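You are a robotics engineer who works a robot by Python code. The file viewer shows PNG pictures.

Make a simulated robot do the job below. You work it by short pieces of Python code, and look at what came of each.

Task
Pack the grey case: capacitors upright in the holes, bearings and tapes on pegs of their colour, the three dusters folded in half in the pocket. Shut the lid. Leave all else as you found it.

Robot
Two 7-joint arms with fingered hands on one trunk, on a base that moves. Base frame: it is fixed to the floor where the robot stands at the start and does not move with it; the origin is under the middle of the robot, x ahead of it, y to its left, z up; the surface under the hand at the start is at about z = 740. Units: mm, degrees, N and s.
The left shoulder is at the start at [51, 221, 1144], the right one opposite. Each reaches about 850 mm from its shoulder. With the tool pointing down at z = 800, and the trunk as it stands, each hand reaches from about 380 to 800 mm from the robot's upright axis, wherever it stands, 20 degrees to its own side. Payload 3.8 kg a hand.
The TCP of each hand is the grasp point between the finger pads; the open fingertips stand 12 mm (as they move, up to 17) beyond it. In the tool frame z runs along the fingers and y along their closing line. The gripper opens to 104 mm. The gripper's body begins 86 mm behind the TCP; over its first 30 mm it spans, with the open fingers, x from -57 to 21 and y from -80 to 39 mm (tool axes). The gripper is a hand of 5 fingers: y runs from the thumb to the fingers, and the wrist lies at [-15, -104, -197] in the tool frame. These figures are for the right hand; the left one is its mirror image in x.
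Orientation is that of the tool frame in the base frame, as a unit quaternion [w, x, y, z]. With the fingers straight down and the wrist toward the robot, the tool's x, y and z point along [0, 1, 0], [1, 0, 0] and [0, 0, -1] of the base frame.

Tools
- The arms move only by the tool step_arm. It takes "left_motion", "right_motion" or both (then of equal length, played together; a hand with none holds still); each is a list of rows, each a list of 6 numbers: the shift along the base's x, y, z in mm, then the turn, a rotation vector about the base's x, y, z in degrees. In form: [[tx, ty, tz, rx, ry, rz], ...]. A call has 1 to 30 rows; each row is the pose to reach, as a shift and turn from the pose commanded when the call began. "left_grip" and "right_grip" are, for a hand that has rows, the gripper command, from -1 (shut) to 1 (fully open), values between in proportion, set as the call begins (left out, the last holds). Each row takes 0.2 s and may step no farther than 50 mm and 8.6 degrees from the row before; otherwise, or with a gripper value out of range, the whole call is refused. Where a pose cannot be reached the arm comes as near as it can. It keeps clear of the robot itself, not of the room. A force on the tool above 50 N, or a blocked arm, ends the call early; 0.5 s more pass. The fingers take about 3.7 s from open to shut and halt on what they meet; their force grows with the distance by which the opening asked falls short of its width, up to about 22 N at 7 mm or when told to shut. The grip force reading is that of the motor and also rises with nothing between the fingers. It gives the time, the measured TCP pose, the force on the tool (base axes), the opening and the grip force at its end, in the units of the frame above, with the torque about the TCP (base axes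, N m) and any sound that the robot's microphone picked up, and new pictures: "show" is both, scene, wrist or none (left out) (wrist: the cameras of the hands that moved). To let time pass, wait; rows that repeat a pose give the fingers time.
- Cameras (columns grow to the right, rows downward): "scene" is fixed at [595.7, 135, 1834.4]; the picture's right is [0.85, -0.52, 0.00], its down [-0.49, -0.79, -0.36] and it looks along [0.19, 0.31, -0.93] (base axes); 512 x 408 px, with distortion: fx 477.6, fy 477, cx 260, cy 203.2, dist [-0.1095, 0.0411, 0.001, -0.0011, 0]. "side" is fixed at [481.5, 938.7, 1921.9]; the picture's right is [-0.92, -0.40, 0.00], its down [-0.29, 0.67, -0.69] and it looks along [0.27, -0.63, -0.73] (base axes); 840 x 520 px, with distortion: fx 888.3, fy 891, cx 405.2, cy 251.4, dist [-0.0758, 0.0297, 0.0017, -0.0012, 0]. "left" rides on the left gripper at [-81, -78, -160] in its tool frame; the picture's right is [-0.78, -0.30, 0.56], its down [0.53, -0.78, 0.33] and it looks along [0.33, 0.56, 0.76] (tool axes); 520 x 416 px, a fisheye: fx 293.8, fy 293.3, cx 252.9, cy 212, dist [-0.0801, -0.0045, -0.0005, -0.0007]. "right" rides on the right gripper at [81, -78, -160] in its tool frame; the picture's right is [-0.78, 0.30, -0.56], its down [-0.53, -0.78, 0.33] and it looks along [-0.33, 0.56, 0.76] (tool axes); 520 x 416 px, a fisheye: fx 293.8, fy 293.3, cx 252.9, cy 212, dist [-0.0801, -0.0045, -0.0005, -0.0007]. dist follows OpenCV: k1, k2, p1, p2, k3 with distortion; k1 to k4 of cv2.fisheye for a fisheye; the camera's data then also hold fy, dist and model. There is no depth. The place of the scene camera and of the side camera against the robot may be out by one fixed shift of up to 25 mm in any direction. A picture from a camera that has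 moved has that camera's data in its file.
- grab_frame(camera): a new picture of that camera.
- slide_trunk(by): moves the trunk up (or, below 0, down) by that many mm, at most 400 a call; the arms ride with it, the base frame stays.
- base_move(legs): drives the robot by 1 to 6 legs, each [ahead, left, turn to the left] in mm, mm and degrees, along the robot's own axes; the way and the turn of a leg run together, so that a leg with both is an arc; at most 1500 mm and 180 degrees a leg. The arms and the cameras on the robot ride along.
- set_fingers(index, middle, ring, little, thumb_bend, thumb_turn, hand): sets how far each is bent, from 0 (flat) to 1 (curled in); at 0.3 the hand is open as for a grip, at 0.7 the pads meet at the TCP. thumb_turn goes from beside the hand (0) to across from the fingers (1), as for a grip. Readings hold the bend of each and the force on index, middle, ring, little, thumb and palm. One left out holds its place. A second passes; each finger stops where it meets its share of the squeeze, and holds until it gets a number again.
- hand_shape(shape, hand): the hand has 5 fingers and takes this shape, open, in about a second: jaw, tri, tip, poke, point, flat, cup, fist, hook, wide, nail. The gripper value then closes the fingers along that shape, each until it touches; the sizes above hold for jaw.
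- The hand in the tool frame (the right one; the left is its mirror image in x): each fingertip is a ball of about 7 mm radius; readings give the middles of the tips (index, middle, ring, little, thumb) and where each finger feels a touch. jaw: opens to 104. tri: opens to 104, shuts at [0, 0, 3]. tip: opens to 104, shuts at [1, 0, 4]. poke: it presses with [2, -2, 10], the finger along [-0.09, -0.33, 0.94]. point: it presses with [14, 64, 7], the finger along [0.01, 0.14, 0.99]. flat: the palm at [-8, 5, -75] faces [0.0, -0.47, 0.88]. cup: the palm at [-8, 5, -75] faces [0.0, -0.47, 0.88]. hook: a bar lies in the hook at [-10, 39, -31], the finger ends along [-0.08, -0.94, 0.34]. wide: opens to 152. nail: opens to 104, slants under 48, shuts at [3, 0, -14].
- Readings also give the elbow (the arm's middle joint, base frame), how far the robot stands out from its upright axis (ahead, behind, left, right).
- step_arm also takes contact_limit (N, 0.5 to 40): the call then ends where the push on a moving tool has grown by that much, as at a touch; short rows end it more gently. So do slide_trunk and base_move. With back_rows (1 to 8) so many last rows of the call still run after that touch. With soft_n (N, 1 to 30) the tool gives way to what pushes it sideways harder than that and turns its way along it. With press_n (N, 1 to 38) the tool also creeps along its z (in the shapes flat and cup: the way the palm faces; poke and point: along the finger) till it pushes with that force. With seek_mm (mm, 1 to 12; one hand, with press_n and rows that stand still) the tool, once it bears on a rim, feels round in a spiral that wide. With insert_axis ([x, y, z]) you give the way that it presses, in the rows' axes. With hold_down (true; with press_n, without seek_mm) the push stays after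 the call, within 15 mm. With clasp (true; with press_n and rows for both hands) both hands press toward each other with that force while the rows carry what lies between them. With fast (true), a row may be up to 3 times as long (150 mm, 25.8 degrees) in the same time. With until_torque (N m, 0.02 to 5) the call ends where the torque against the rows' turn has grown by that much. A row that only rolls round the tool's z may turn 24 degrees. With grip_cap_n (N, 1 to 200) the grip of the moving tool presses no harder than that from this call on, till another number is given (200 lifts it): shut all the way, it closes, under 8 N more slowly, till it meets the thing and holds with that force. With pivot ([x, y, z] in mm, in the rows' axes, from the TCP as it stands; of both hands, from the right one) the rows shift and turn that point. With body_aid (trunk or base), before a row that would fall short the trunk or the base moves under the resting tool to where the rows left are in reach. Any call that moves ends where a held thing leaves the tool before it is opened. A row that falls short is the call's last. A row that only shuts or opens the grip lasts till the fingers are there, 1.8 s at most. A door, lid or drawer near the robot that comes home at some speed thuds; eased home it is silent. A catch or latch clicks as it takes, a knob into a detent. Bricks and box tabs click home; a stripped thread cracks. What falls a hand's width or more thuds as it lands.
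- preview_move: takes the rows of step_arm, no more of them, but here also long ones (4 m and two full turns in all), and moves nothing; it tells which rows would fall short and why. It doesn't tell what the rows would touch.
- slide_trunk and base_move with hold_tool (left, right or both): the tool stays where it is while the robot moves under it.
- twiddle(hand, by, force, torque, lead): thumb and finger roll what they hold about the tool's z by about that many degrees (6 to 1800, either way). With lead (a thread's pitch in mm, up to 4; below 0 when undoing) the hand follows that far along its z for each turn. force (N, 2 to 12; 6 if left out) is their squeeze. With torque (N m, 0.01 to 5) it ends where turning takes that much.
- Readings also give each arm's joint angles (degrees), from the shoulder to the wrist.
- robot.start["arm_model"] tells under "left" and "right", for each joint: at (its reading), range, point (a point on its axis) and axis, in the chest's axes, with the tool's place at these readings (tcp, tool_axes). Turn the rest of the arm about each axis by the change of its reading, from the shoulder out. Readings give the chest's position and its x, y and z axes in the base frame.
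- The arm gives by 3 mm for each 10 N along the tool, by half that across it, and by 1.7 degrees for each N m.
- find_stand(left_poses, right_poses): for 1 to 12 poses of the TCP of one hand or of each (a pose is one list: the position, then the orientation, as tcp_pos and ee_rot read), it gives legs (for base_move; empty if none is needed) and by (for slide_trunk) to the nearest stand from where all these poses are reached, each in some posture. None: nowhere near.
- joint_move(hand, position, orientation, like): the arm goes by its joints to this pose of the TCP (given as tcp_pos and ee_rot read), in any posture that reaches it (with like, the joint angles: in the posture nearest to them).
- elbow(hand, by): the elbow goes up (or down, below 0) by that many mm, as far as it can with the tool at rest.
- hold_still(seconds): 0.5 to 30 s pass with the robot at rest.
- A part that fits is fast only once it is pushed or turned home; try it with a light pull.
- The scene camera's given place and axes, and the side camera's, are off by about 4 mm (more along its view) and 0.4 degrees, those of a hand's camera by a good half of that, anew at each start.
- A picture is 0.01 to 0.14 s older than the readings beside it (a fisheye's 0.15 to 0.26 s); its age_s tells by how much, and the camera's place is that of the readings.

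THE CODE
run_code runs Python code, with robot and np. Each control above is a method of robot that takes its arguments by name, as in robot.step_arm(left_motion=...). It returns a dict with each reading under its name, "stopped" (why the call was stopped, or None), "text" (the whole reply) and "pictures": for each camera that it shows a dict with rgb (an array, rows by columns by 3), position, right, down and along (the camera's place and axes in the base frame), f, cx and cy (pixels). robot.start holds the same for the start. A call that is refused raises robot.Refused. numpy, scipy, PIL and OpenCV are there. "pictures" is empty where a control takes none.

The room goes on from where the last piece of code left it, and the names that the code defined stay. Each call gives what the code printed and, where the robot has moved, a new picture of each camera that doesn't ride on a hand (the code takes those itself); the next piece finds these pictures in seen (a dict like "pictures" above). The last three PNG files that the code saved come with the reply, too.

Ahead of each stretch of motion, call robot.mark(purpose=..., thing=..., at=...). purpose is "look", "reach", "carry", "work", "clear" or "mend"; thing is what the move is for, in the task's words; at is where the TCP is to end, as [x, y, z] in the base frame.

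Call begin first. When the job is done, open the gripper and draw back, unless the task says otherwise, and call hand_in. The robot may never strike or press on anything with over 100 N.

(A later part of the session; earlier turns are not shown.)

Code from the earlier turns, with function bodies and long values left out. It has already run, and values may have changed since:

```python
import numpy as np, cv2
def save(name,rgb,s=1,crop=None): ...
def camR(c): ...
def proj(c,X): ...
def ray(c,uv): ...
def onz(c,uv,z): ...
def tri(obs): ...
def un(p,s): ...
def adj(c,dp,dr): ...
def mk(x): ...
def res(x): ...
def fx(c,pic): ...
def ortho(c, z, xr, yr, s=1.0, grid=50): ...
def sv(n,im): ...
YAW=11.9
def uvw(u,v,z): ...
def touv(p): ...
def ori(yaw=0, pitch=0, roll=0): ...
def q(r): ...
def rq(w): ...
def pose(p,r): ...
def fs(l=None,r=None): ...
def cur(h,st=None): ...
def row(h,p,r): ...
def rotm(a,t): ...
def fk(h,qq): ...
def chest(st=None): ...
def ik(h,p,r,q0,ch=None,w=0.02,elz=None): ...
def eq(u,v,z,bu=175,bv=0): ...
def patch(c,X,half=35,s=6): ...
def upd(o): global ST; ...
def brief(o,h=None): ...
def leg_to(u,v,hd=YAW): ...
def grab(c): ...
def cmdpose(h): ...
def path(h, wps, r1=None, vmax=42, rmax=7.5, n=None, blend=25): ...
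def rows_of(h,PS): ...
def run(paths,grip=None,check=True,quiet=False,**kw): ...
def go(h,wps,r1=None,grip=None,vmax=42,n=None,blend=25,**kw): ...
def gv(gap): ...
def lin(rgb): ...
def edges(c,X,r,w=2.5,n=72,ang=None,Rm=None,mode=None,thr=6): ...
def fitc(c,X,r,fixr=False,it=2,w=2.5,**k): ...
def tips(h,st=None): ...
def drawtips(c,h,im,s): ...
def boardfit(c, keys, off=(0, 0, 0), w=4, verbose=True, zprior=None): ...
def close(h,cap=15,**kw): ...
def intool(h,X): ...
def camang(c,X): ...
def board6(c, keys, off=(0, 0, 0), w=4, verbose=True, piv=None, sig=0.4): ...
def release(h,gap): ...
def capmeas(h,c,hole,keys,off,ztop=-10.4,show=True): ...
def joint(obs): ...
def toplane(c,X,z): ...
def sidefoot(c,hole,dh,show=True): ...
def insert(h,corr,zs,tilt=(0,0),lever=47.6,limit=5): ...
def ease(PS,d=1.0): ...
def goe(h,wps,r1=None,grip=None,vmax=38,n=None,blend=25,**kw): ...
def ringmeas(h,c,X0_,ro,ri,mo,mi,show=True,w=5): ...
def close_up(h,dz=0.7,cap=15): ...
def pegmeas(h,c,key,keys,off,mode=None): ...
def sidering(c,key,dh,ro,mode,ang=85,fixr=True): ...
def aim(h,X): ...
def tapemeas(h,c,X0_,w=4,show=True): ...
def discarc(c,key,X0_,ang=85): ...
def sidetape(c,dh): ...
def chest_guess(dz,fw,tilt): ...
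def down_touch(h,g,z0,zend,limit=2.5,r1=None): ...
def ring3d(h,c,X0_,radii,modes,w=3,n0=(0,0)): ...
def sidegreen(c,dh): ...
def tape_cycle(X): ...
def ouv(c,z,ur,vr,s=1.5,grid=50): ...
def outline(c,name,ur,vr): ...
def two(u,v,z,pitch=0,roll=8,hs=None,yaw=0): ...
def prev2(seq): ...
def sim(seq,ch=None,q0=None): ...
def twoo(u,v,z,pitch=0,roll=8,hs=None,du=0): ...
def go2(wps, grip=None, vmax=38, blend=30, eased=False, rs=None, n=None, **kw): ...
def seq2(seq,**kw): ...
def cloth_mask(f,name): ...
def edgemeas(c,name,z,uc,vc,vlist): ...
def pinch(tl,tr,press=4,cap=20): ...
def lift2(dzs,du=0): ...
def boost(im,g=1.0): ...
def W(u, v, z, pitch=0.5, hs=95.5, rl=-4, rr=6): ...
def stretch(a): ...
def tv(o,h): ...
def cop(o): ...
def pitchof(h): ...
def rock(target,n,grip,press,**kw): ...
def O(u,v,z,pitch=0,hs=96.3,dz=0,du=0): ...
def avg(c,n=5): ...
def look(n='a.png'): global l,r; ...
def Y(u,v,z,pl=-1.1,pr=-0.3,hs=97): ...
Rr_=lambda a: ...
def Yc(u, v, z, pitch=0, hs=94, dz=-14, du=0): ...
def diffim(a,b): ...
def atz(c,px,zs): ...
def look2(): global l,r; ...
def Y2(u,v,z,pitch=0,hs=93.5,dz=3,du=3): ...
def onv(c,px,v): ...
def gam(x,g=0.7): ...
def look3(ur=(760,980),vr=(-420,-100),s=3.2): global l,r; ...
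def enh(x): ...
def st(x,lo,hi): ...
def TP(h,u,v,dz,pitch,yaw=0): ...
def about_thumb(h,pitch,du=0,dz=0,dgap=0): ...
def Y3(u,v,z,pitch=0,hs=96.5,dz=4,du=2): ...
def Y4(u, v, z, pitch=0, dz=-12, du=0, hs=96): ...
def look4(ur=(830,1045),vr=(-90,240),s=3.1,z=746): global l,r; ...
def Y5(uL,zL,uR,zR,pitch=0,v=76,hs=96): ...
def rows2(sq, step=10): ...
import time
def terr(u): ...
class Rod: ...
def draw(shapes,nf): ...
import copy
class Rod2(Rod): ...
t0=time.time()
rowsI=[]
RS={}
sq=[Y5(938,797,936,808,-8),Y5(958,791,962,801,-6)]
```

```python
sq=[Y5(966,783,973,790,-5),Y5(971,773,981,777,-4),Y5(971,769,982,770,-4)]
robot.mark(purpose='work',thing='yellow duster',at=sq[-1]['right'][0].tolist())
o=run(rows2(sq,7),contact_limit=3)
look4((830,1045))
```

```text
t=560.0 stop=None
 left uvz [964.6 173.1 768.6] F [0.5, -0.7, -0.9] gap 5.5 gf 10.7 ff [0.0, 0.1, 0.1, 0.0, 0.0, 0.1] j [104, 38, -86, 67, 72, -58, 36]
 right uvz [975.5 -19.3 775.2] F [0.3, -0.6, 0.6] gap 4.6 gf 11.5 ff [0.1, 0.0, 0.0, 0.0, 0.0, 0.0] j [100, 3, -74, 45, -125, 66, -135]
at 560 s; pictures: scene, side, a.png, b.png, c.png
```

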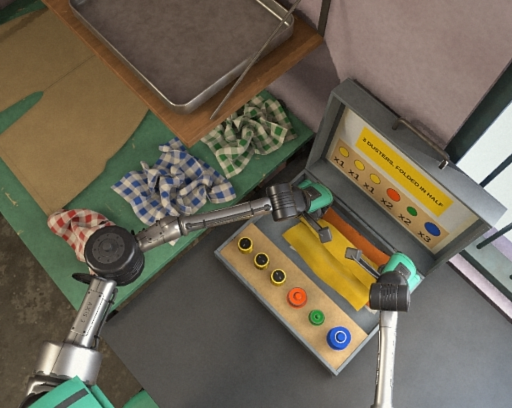

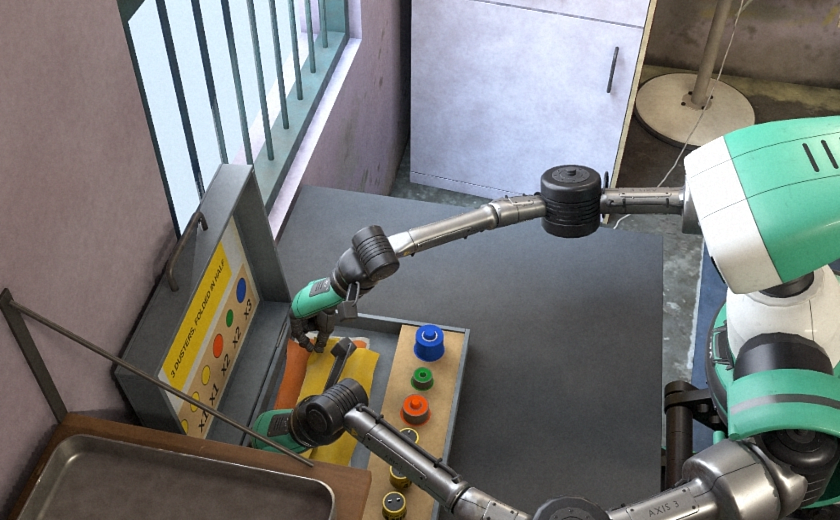

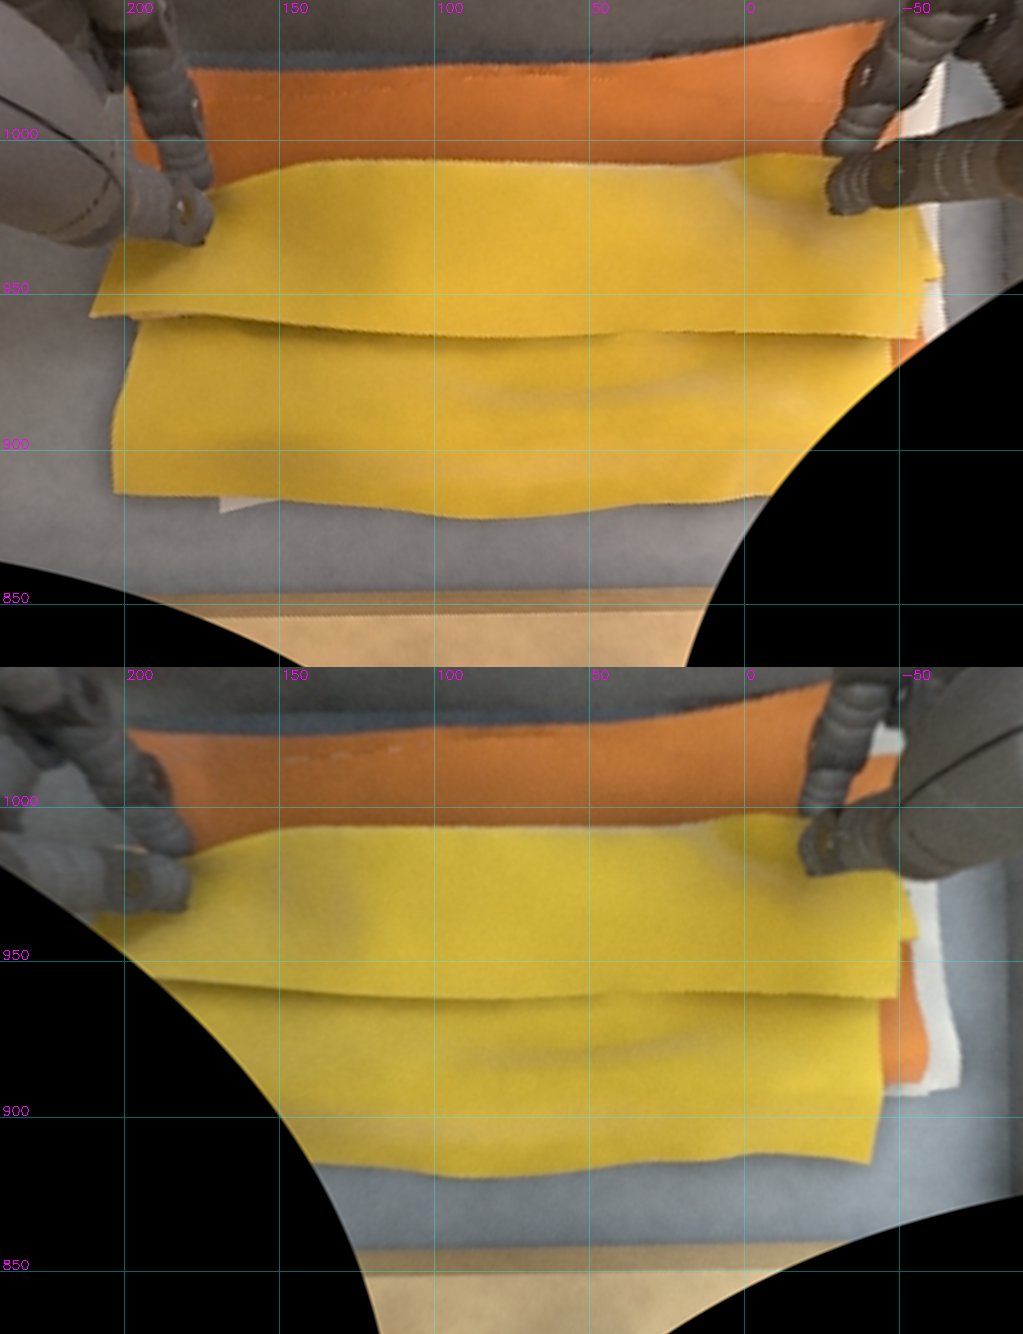

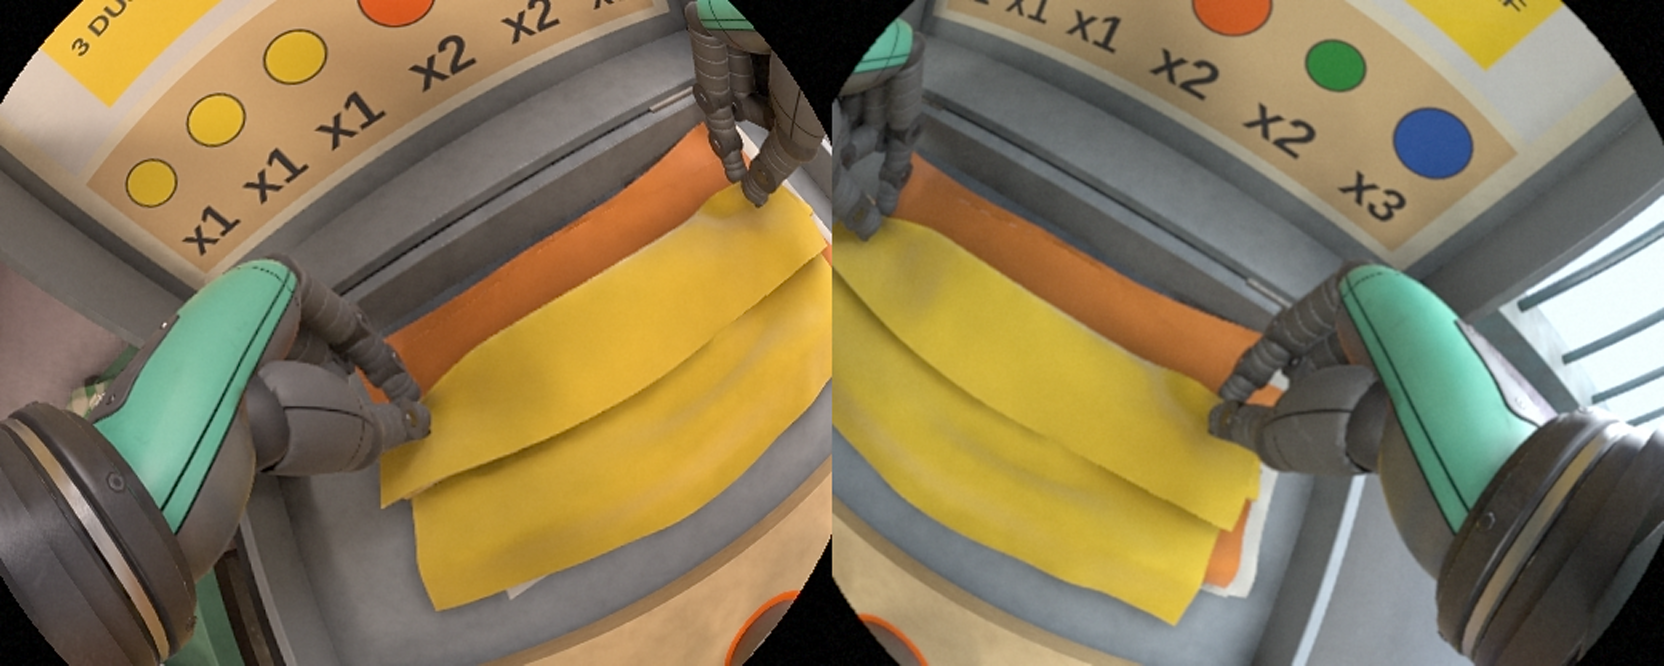

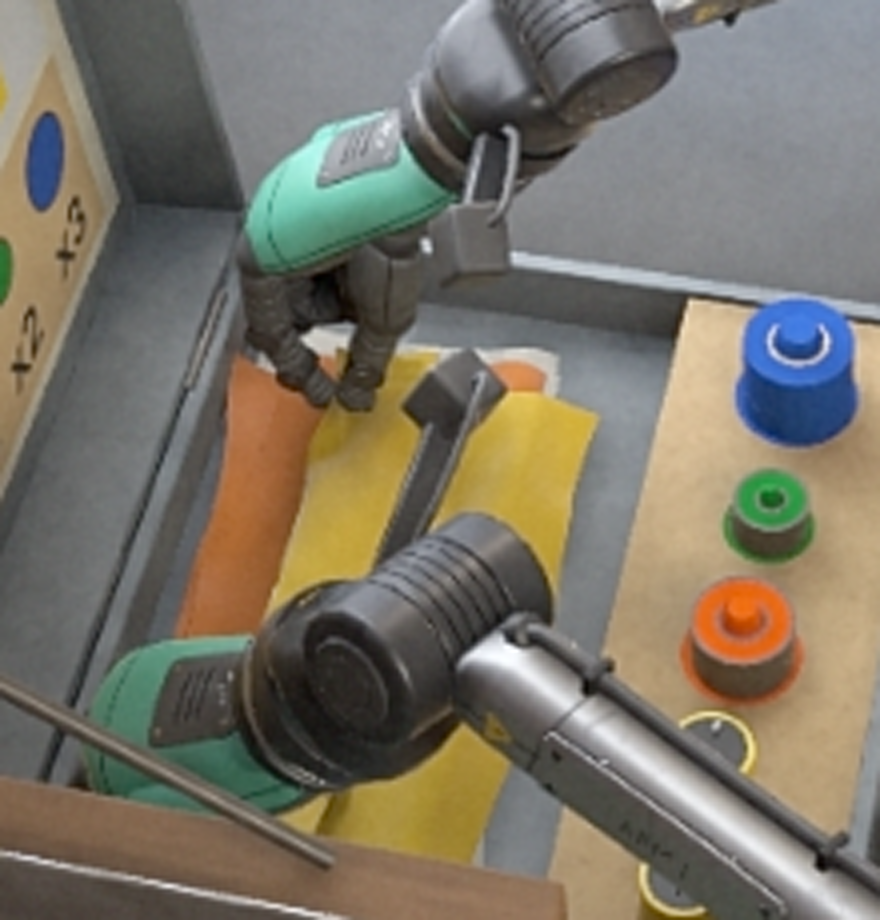

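```python
sq=[Y5(960,770,971,770,-3),Y5(942,771,953,771,-2)]
robot.mark(purpose='work',thing='yellow duster',at=Y5(925,771,936,771,0)['right'][0].tolist())
o=run(rows2(sq,5))
look4((830,1045))
```

```text
t=561.8 stop=None
 left uvz [935.7 173.1 771.1] F [0.5, -0.7, -0.6] gap 5.5 gf 10.9 ff [0.0, 0.0, 0.0, 0.0, 0.0, 0.1] j [104, 45, -88, 79, 69, -58, 43]
 right uvz [946.6 -20.2 776.3] F [0.4, -0.6, 0.7] gap 4.6 gf 11.5 ff [0.0, 0.1, 0.1, 0.0, 0.0, 0.1] j [98, 11, -76, 61, -128, 69, -126]
at 562 s; pictures: scene, side, a.png, b.png, c.png
```

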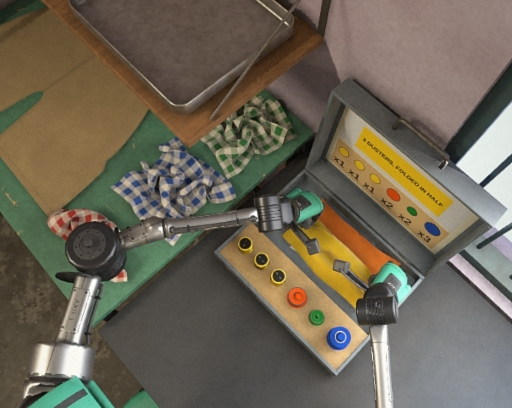

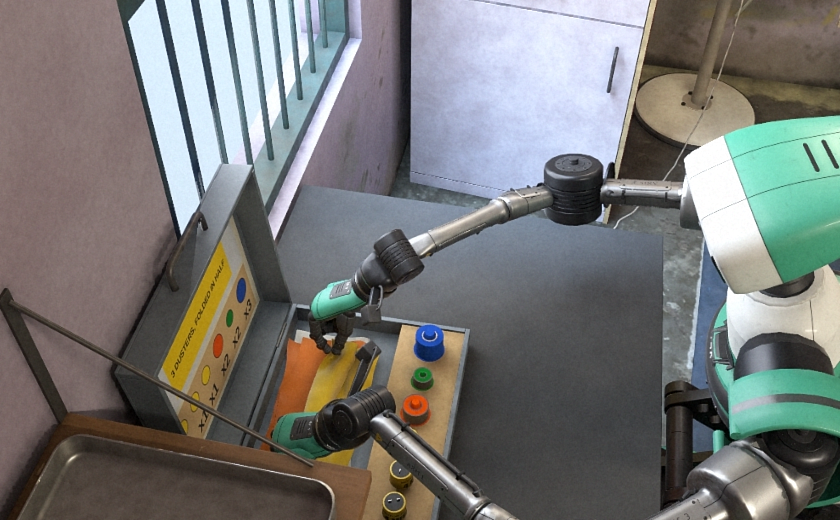

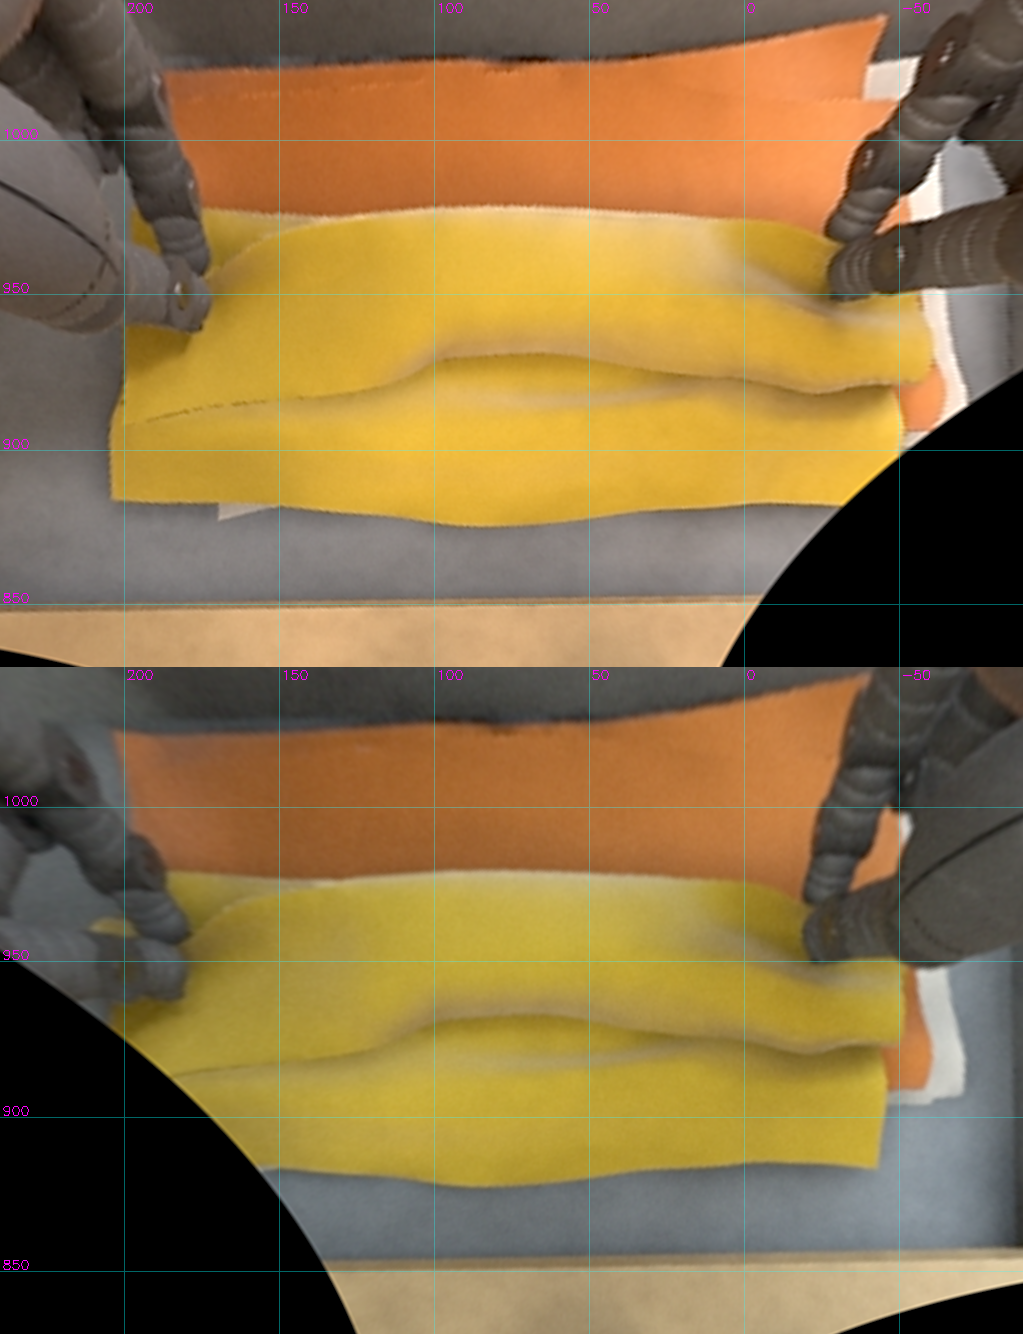

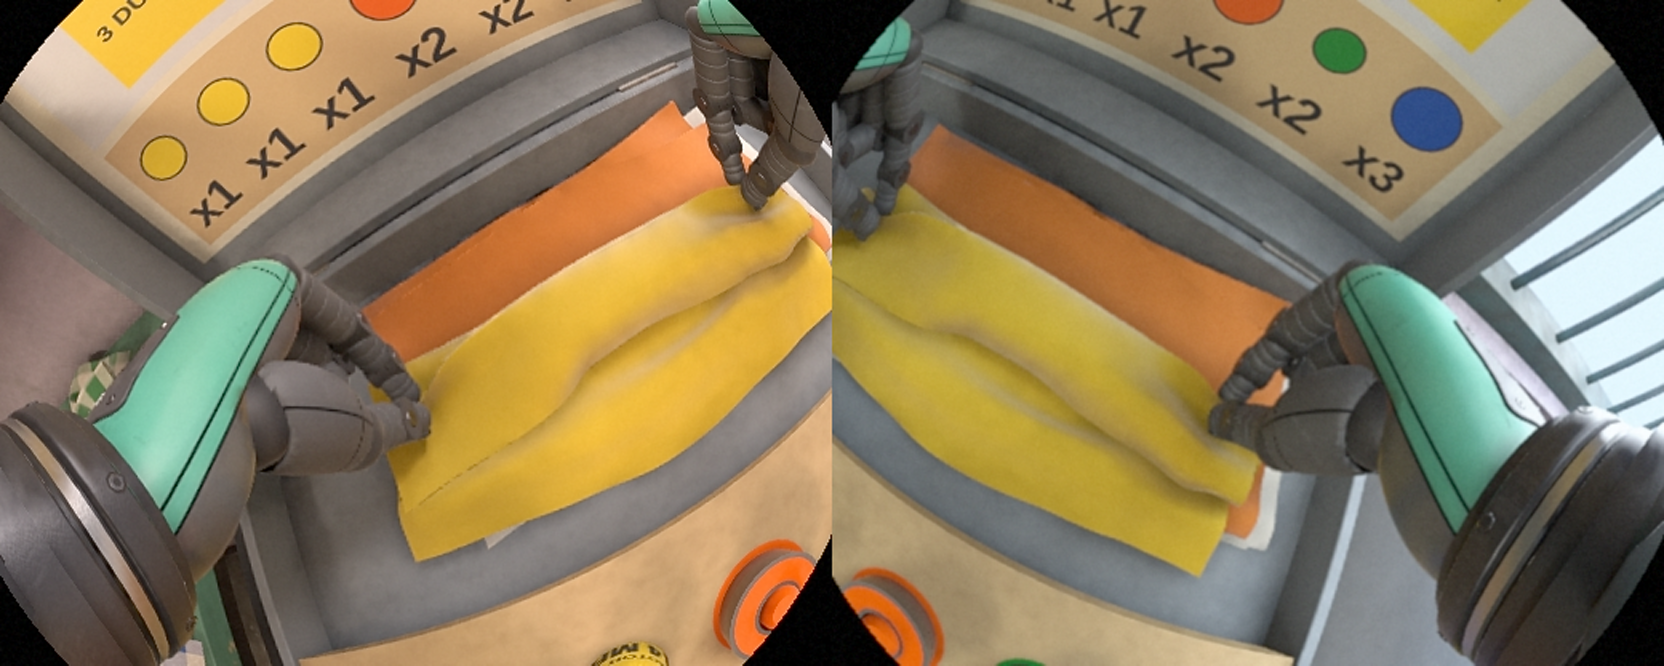

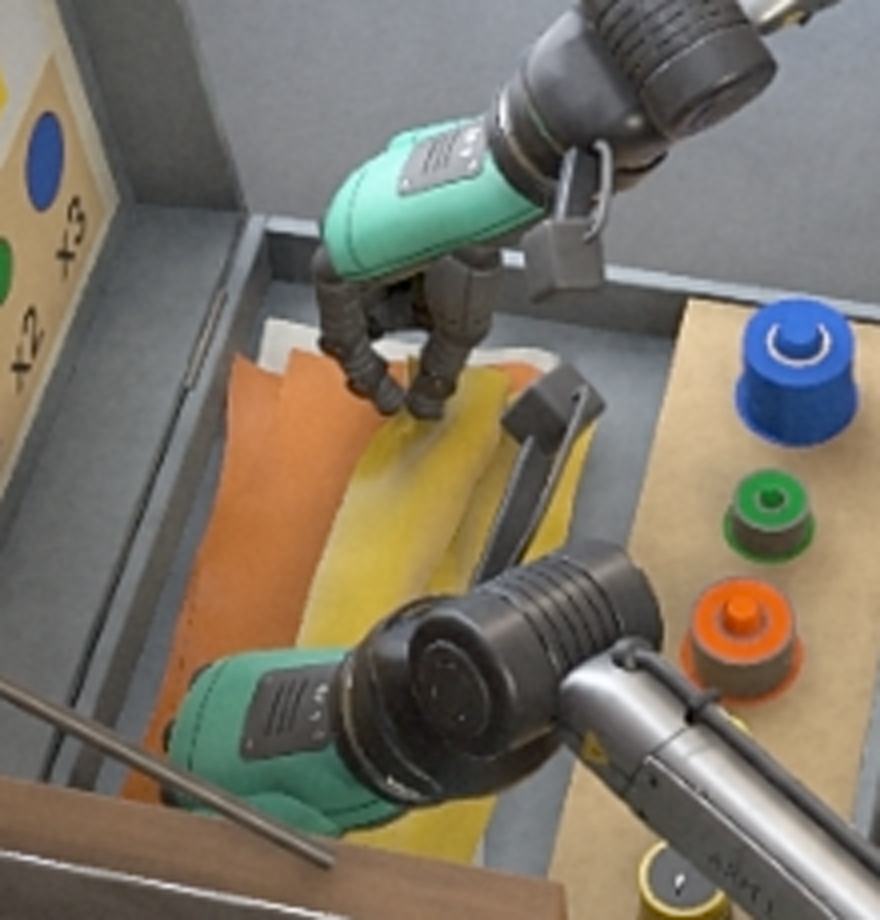

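```python
sq=[Y5(930,786,938,790,-2),Y5(910,790,914,795,0),Y5(896,783,900,786,0),Y5(893,773,897,774,0)]
robot.mark(purpose='mend',thing='yellow duster',at=sq[-1]['right'][0].tolist())
o=run(rows2(sq,9))
look4((830,1045))
```

```text
t=564.2 stop=None
 left uvz [886.5 173.1 772.2] F [0.4, -0.4, -0.6] gap 5.5 gf 11.5 ff [0.1, 0.0, 0.0, 0.0, 0.0, 0.1] j [103, 54, -87, 96, 62, -58, 51]
 right uvz [890.8 -19.7 779. ] F [0.7, -0.4, 1.0] gap 4.6 gf 10.4 ff [0.1, 0.0, 0.0, 0.1, 0.1, 0.0] j [96, 19, -76, 83, -134, 75, -115]
at 564 s; pictures: scene, side, a.png, b.png, c.png
```

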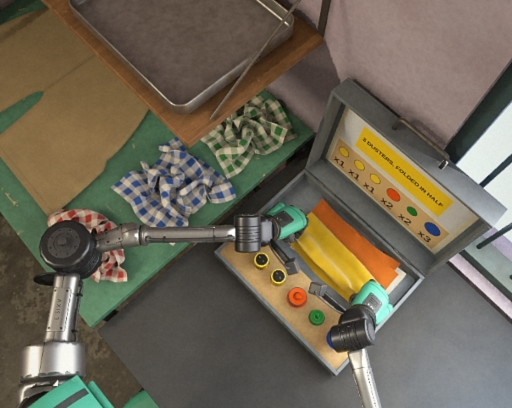

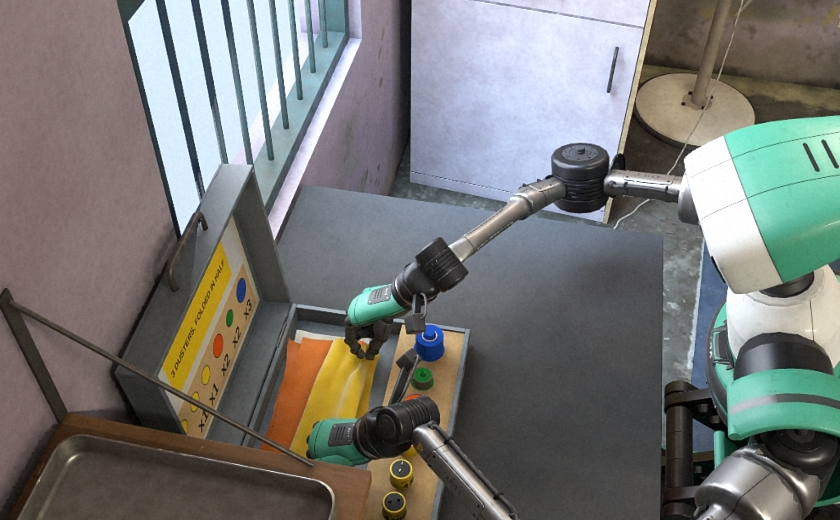

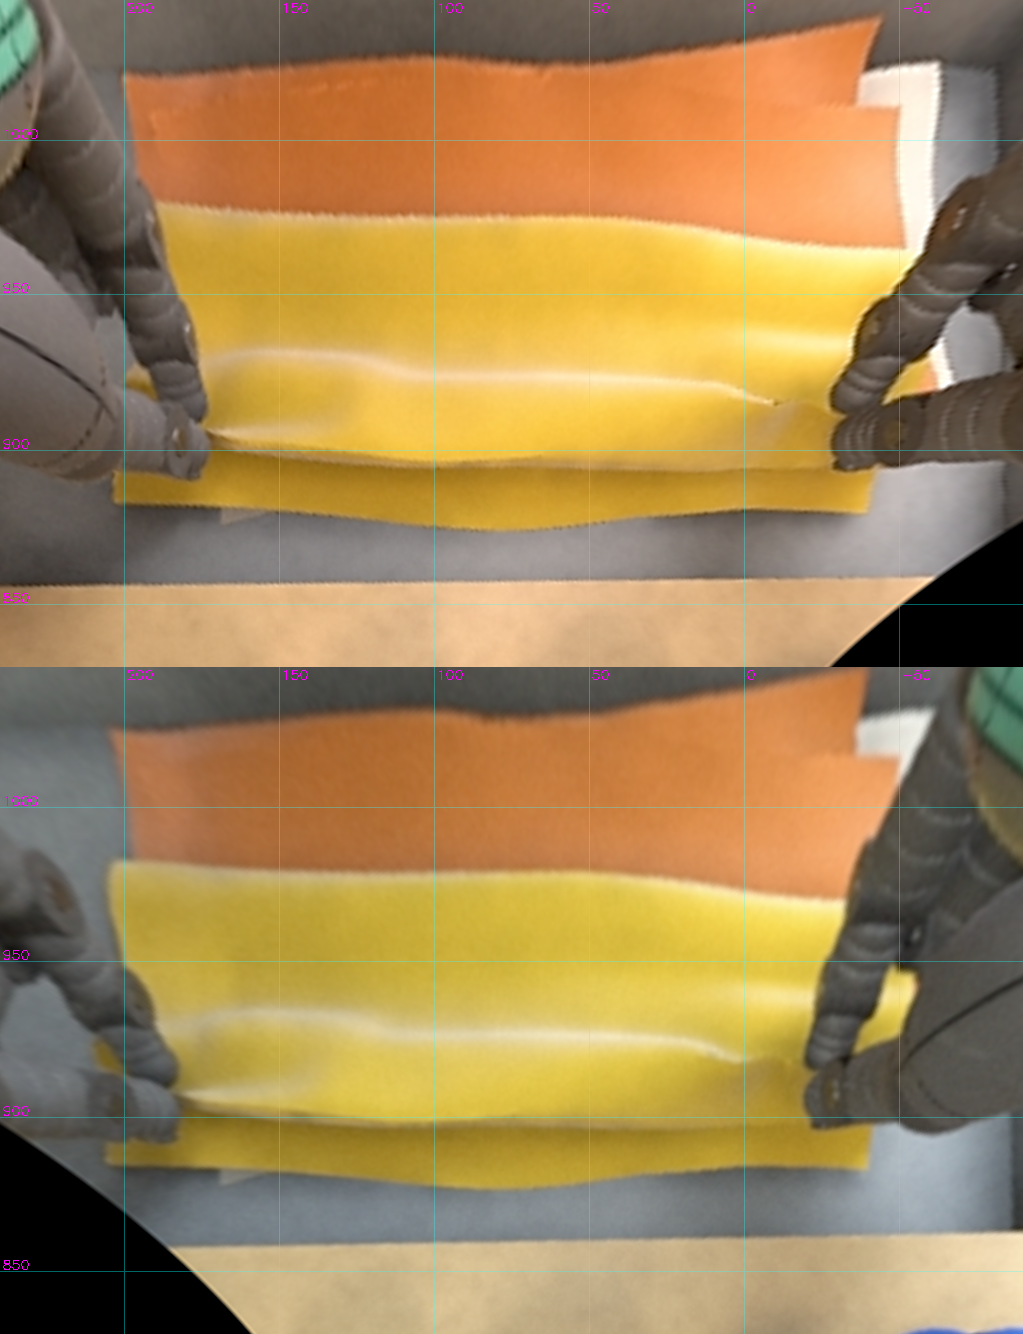

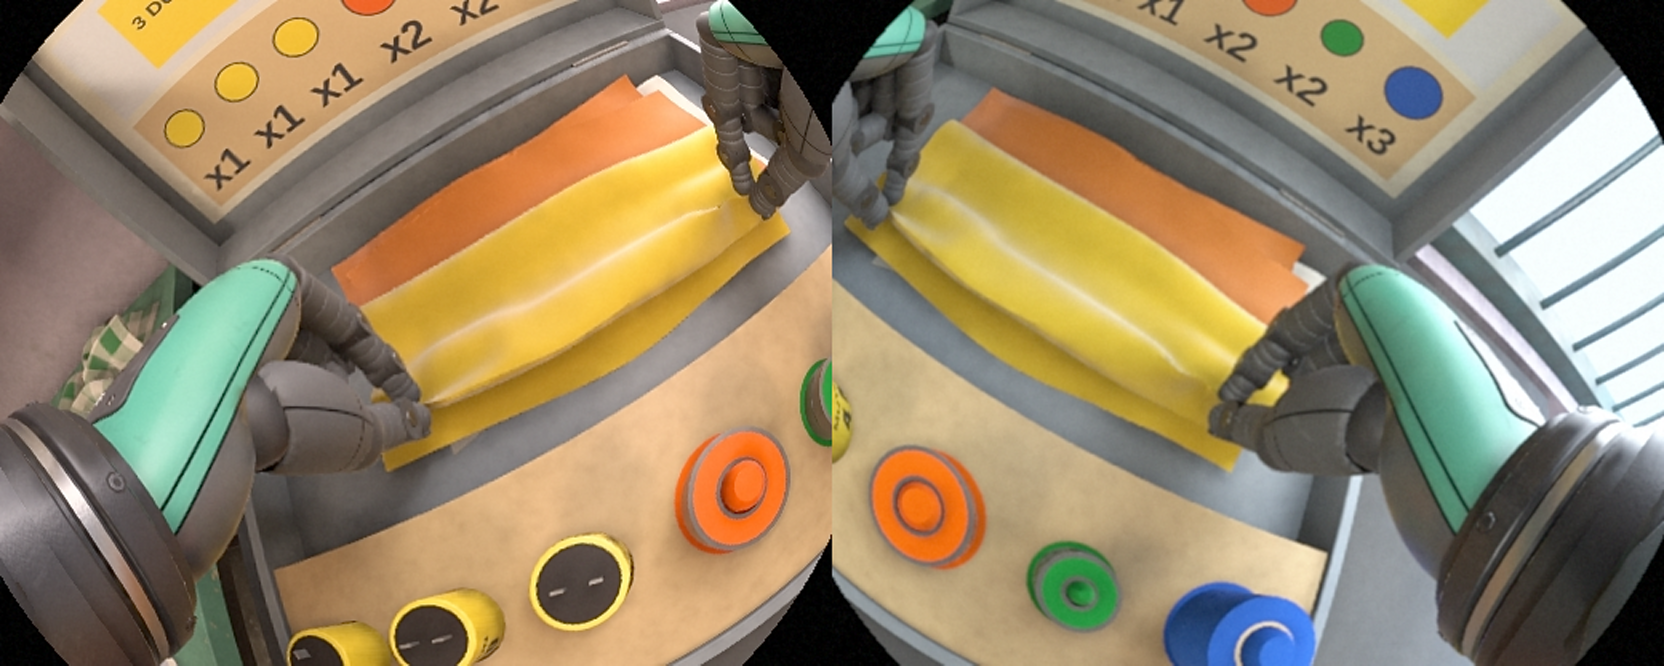

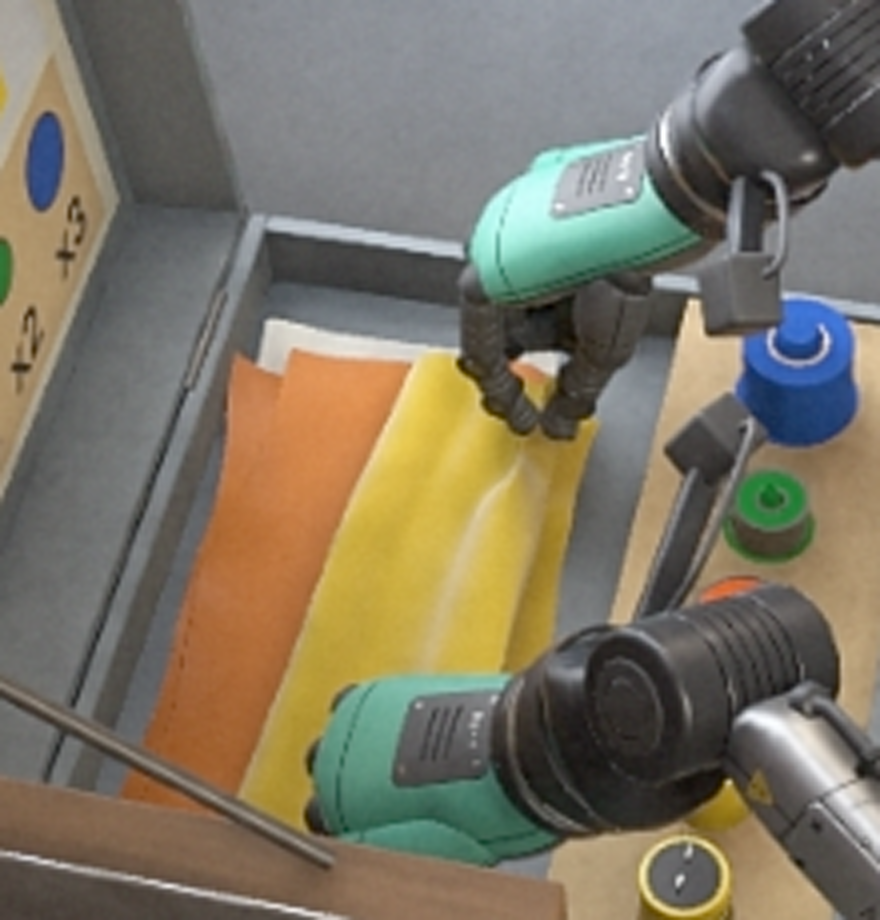

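```python
robot.mark(purpose='mend',thing='yellow duster',at=uvw(950,-21,790).tolist())
pl,rl=cmdpose('left');pr,rr=cmdpose('right')
PS={'left':[(pl+uvw(du,0,dz),rl) for du,dz in((0,0),(0,0),(0,2),(0,8),(2,16),(10,24),(25,28),(45,28),(62,25),(70,20),(72,16))],
    'right':[(pr+uvw(du,0,dz),rr) for du,dz in((0,0),(0,0),(0,2),(0,8),(2,16),(8,24),(20,28),(37,28),(50,25),(56,19),(58,14))]}
o=run(PS,grip=gv(30))
for h in('left','right'): print(round(pitchof(h),1),np.round([touv(x) for x in tips(h)],1)[[0,4]].tolist())
look4((830,1045))
```

```text
t=567.4 stop=None
 left uvz [958.5 172.9 788.5] F [0.2, -0.2, -1.0] gap 31.1 gf 0.1 ff [0.0, 0.0, 0.1, 0.1, 0.1, 0.0] j [104, 42, -86, 74, 69, -57, 40]
 right uvz [948.5 -20.4 792.8] F [0.8, -0.3, 0.4] gap 31.5 gf 0.0 ff [0.0, 0.0, 0.0, 0.0, 0.0, 0.0] j [99, 12, -75, 64, -130, 69, -125]
-0.3 [[980.4, 172.1, 784.5], [935.4, 172.6, 786.2]]
-0.1 [[970.6, -19.9, 789.2], [926.2, -19.9, 790.0]]
at 567 s; pictures: scene, side, a.png, b.png, c.png
```

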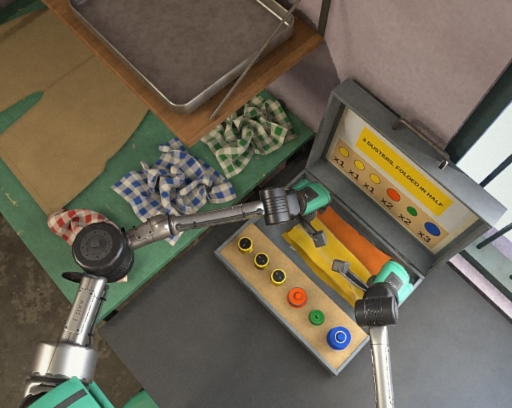

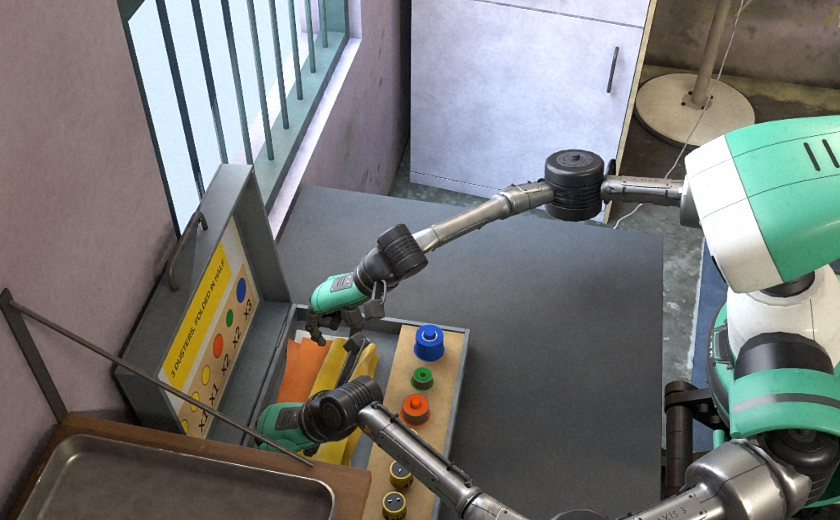

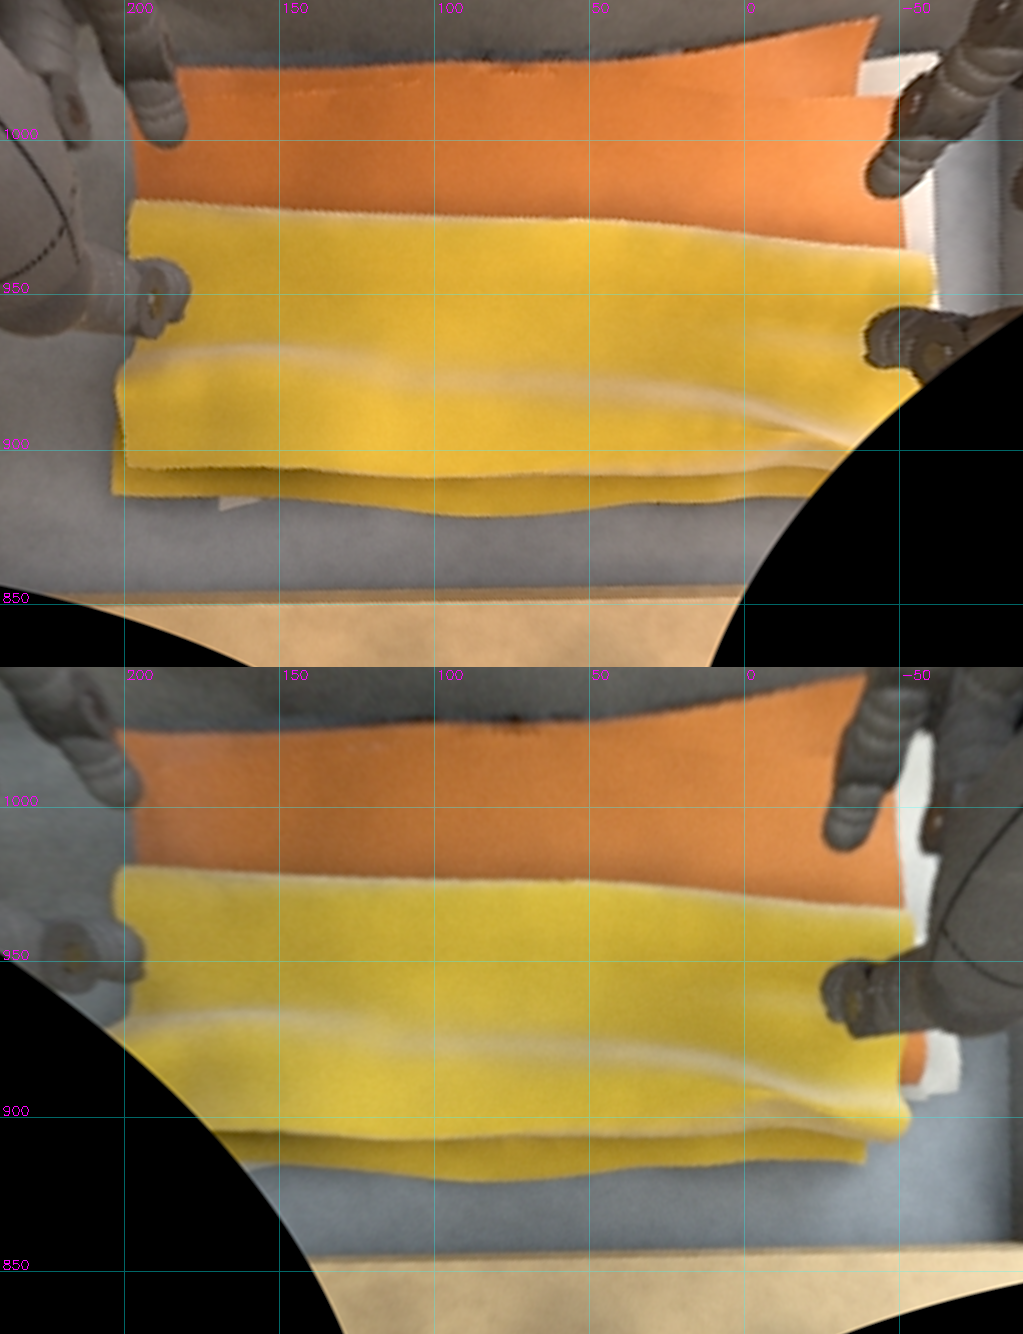

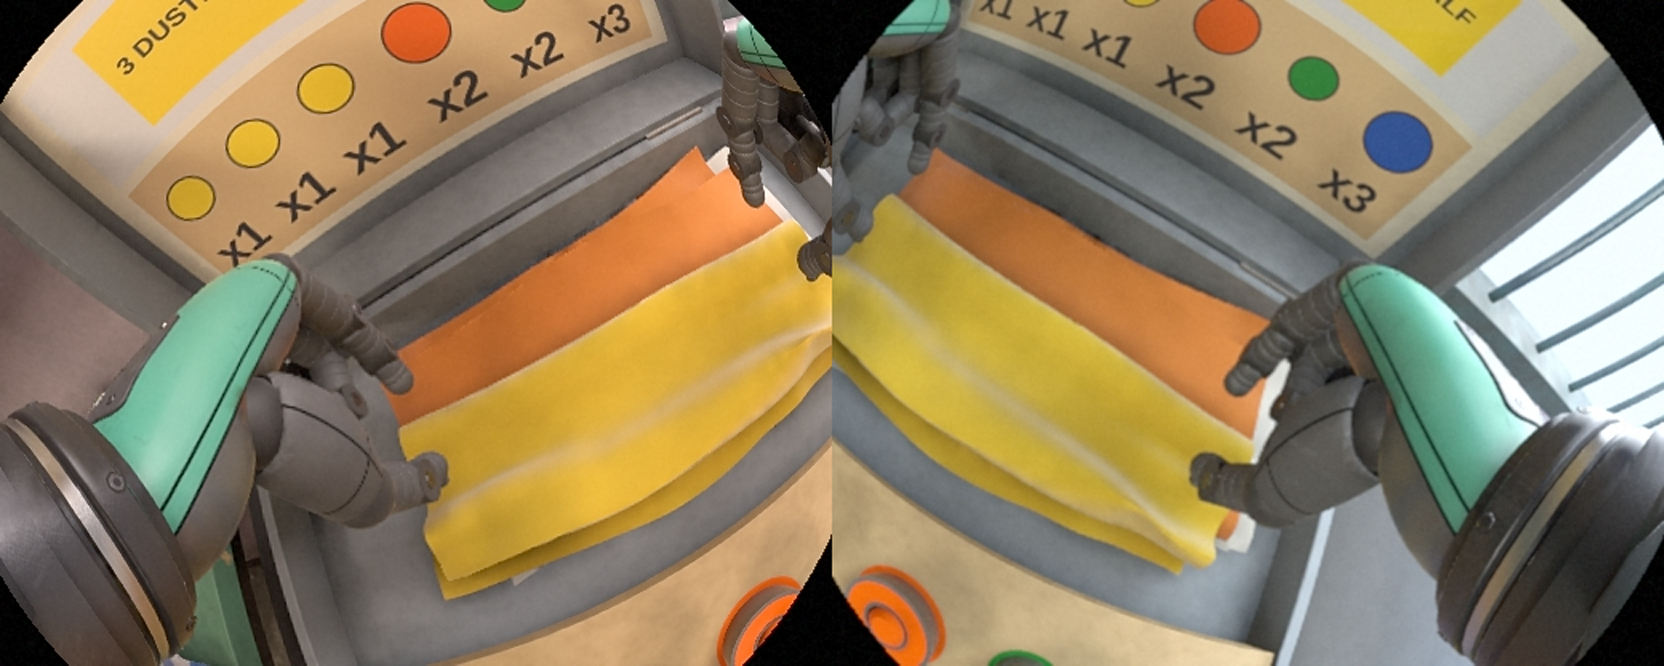

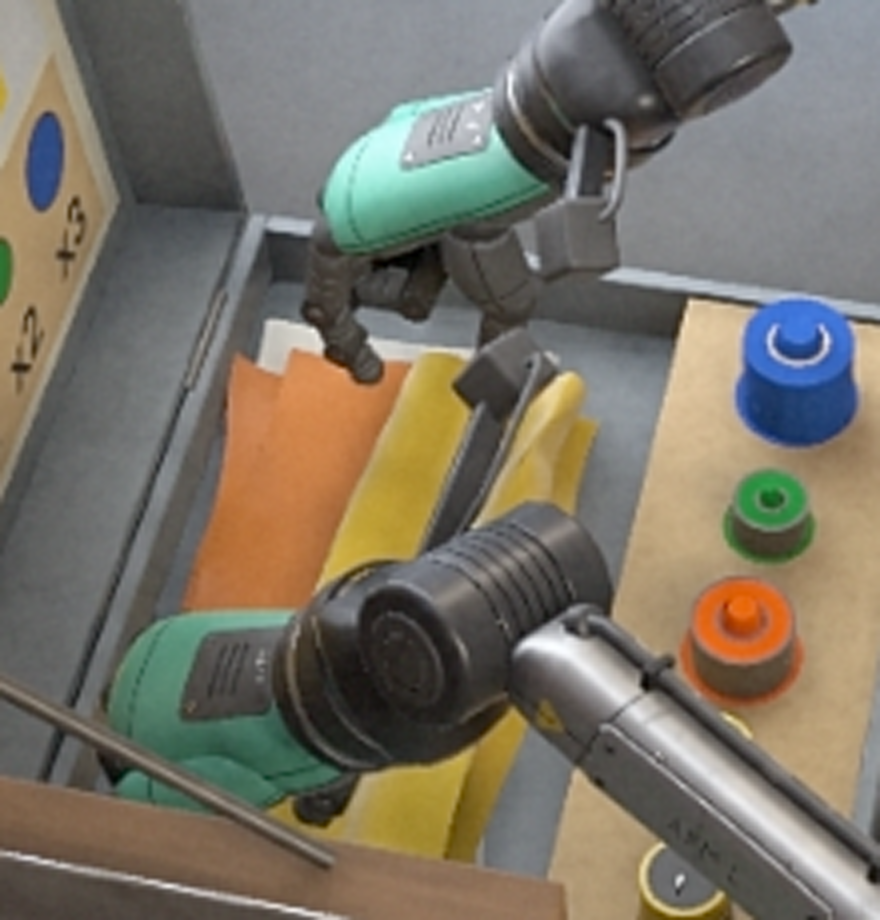

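```python
robot.mark(purpose='reach',thing='yellow duster',at=uvw(952,-22,766).tolist())
PS={'left':[(uvw(962.5,173,z),ori(YAW,-0.5,-6)) for z in(780,772,766,763,762,762)],
    'right':[(uvw(952,-22,z),ori(YAW,-0.5,6)) for z in(784,776,770.5,767.5,766.5,766.5)]}
o=run(PS,grip=gv(41),contact_limit=2)
for h in('left','right'): print(round(pitchof(h),1),np.round([touv(x) for x in tips(h)],1)[[0,4]].tolist())
look4((830,1045))
```

```text
t=569.6 stop=None
 left uvz [963.7 173.6 759.5] F [0.2, -0.3, 0.4] gap 40.7 gf 0.0 ff [0.0, 0.0, 0.0, 0.0, 0.1, 0.0] j [103, 40, -88, 72, 68, -53, 40]
 right uvz [952.  -21.6 765.3] F [0.8, -0.7, 1.5] gap 41.4 gf 0.1 ff [0.0, 0.0, 0.1, 0.0, 0.1, 0.0] j [97, 11, -76, 61, -131, 66, -125]
-0.2 [[990.6, 172.9, 755.7], [935.1, 173.4, 756.9]]
-0.5 [[978.9, -21.6, 761.7], [922.9, -21.7, 761.9]]
at 570 s; pictures: scene, side, a.png, b.png, c.png
```

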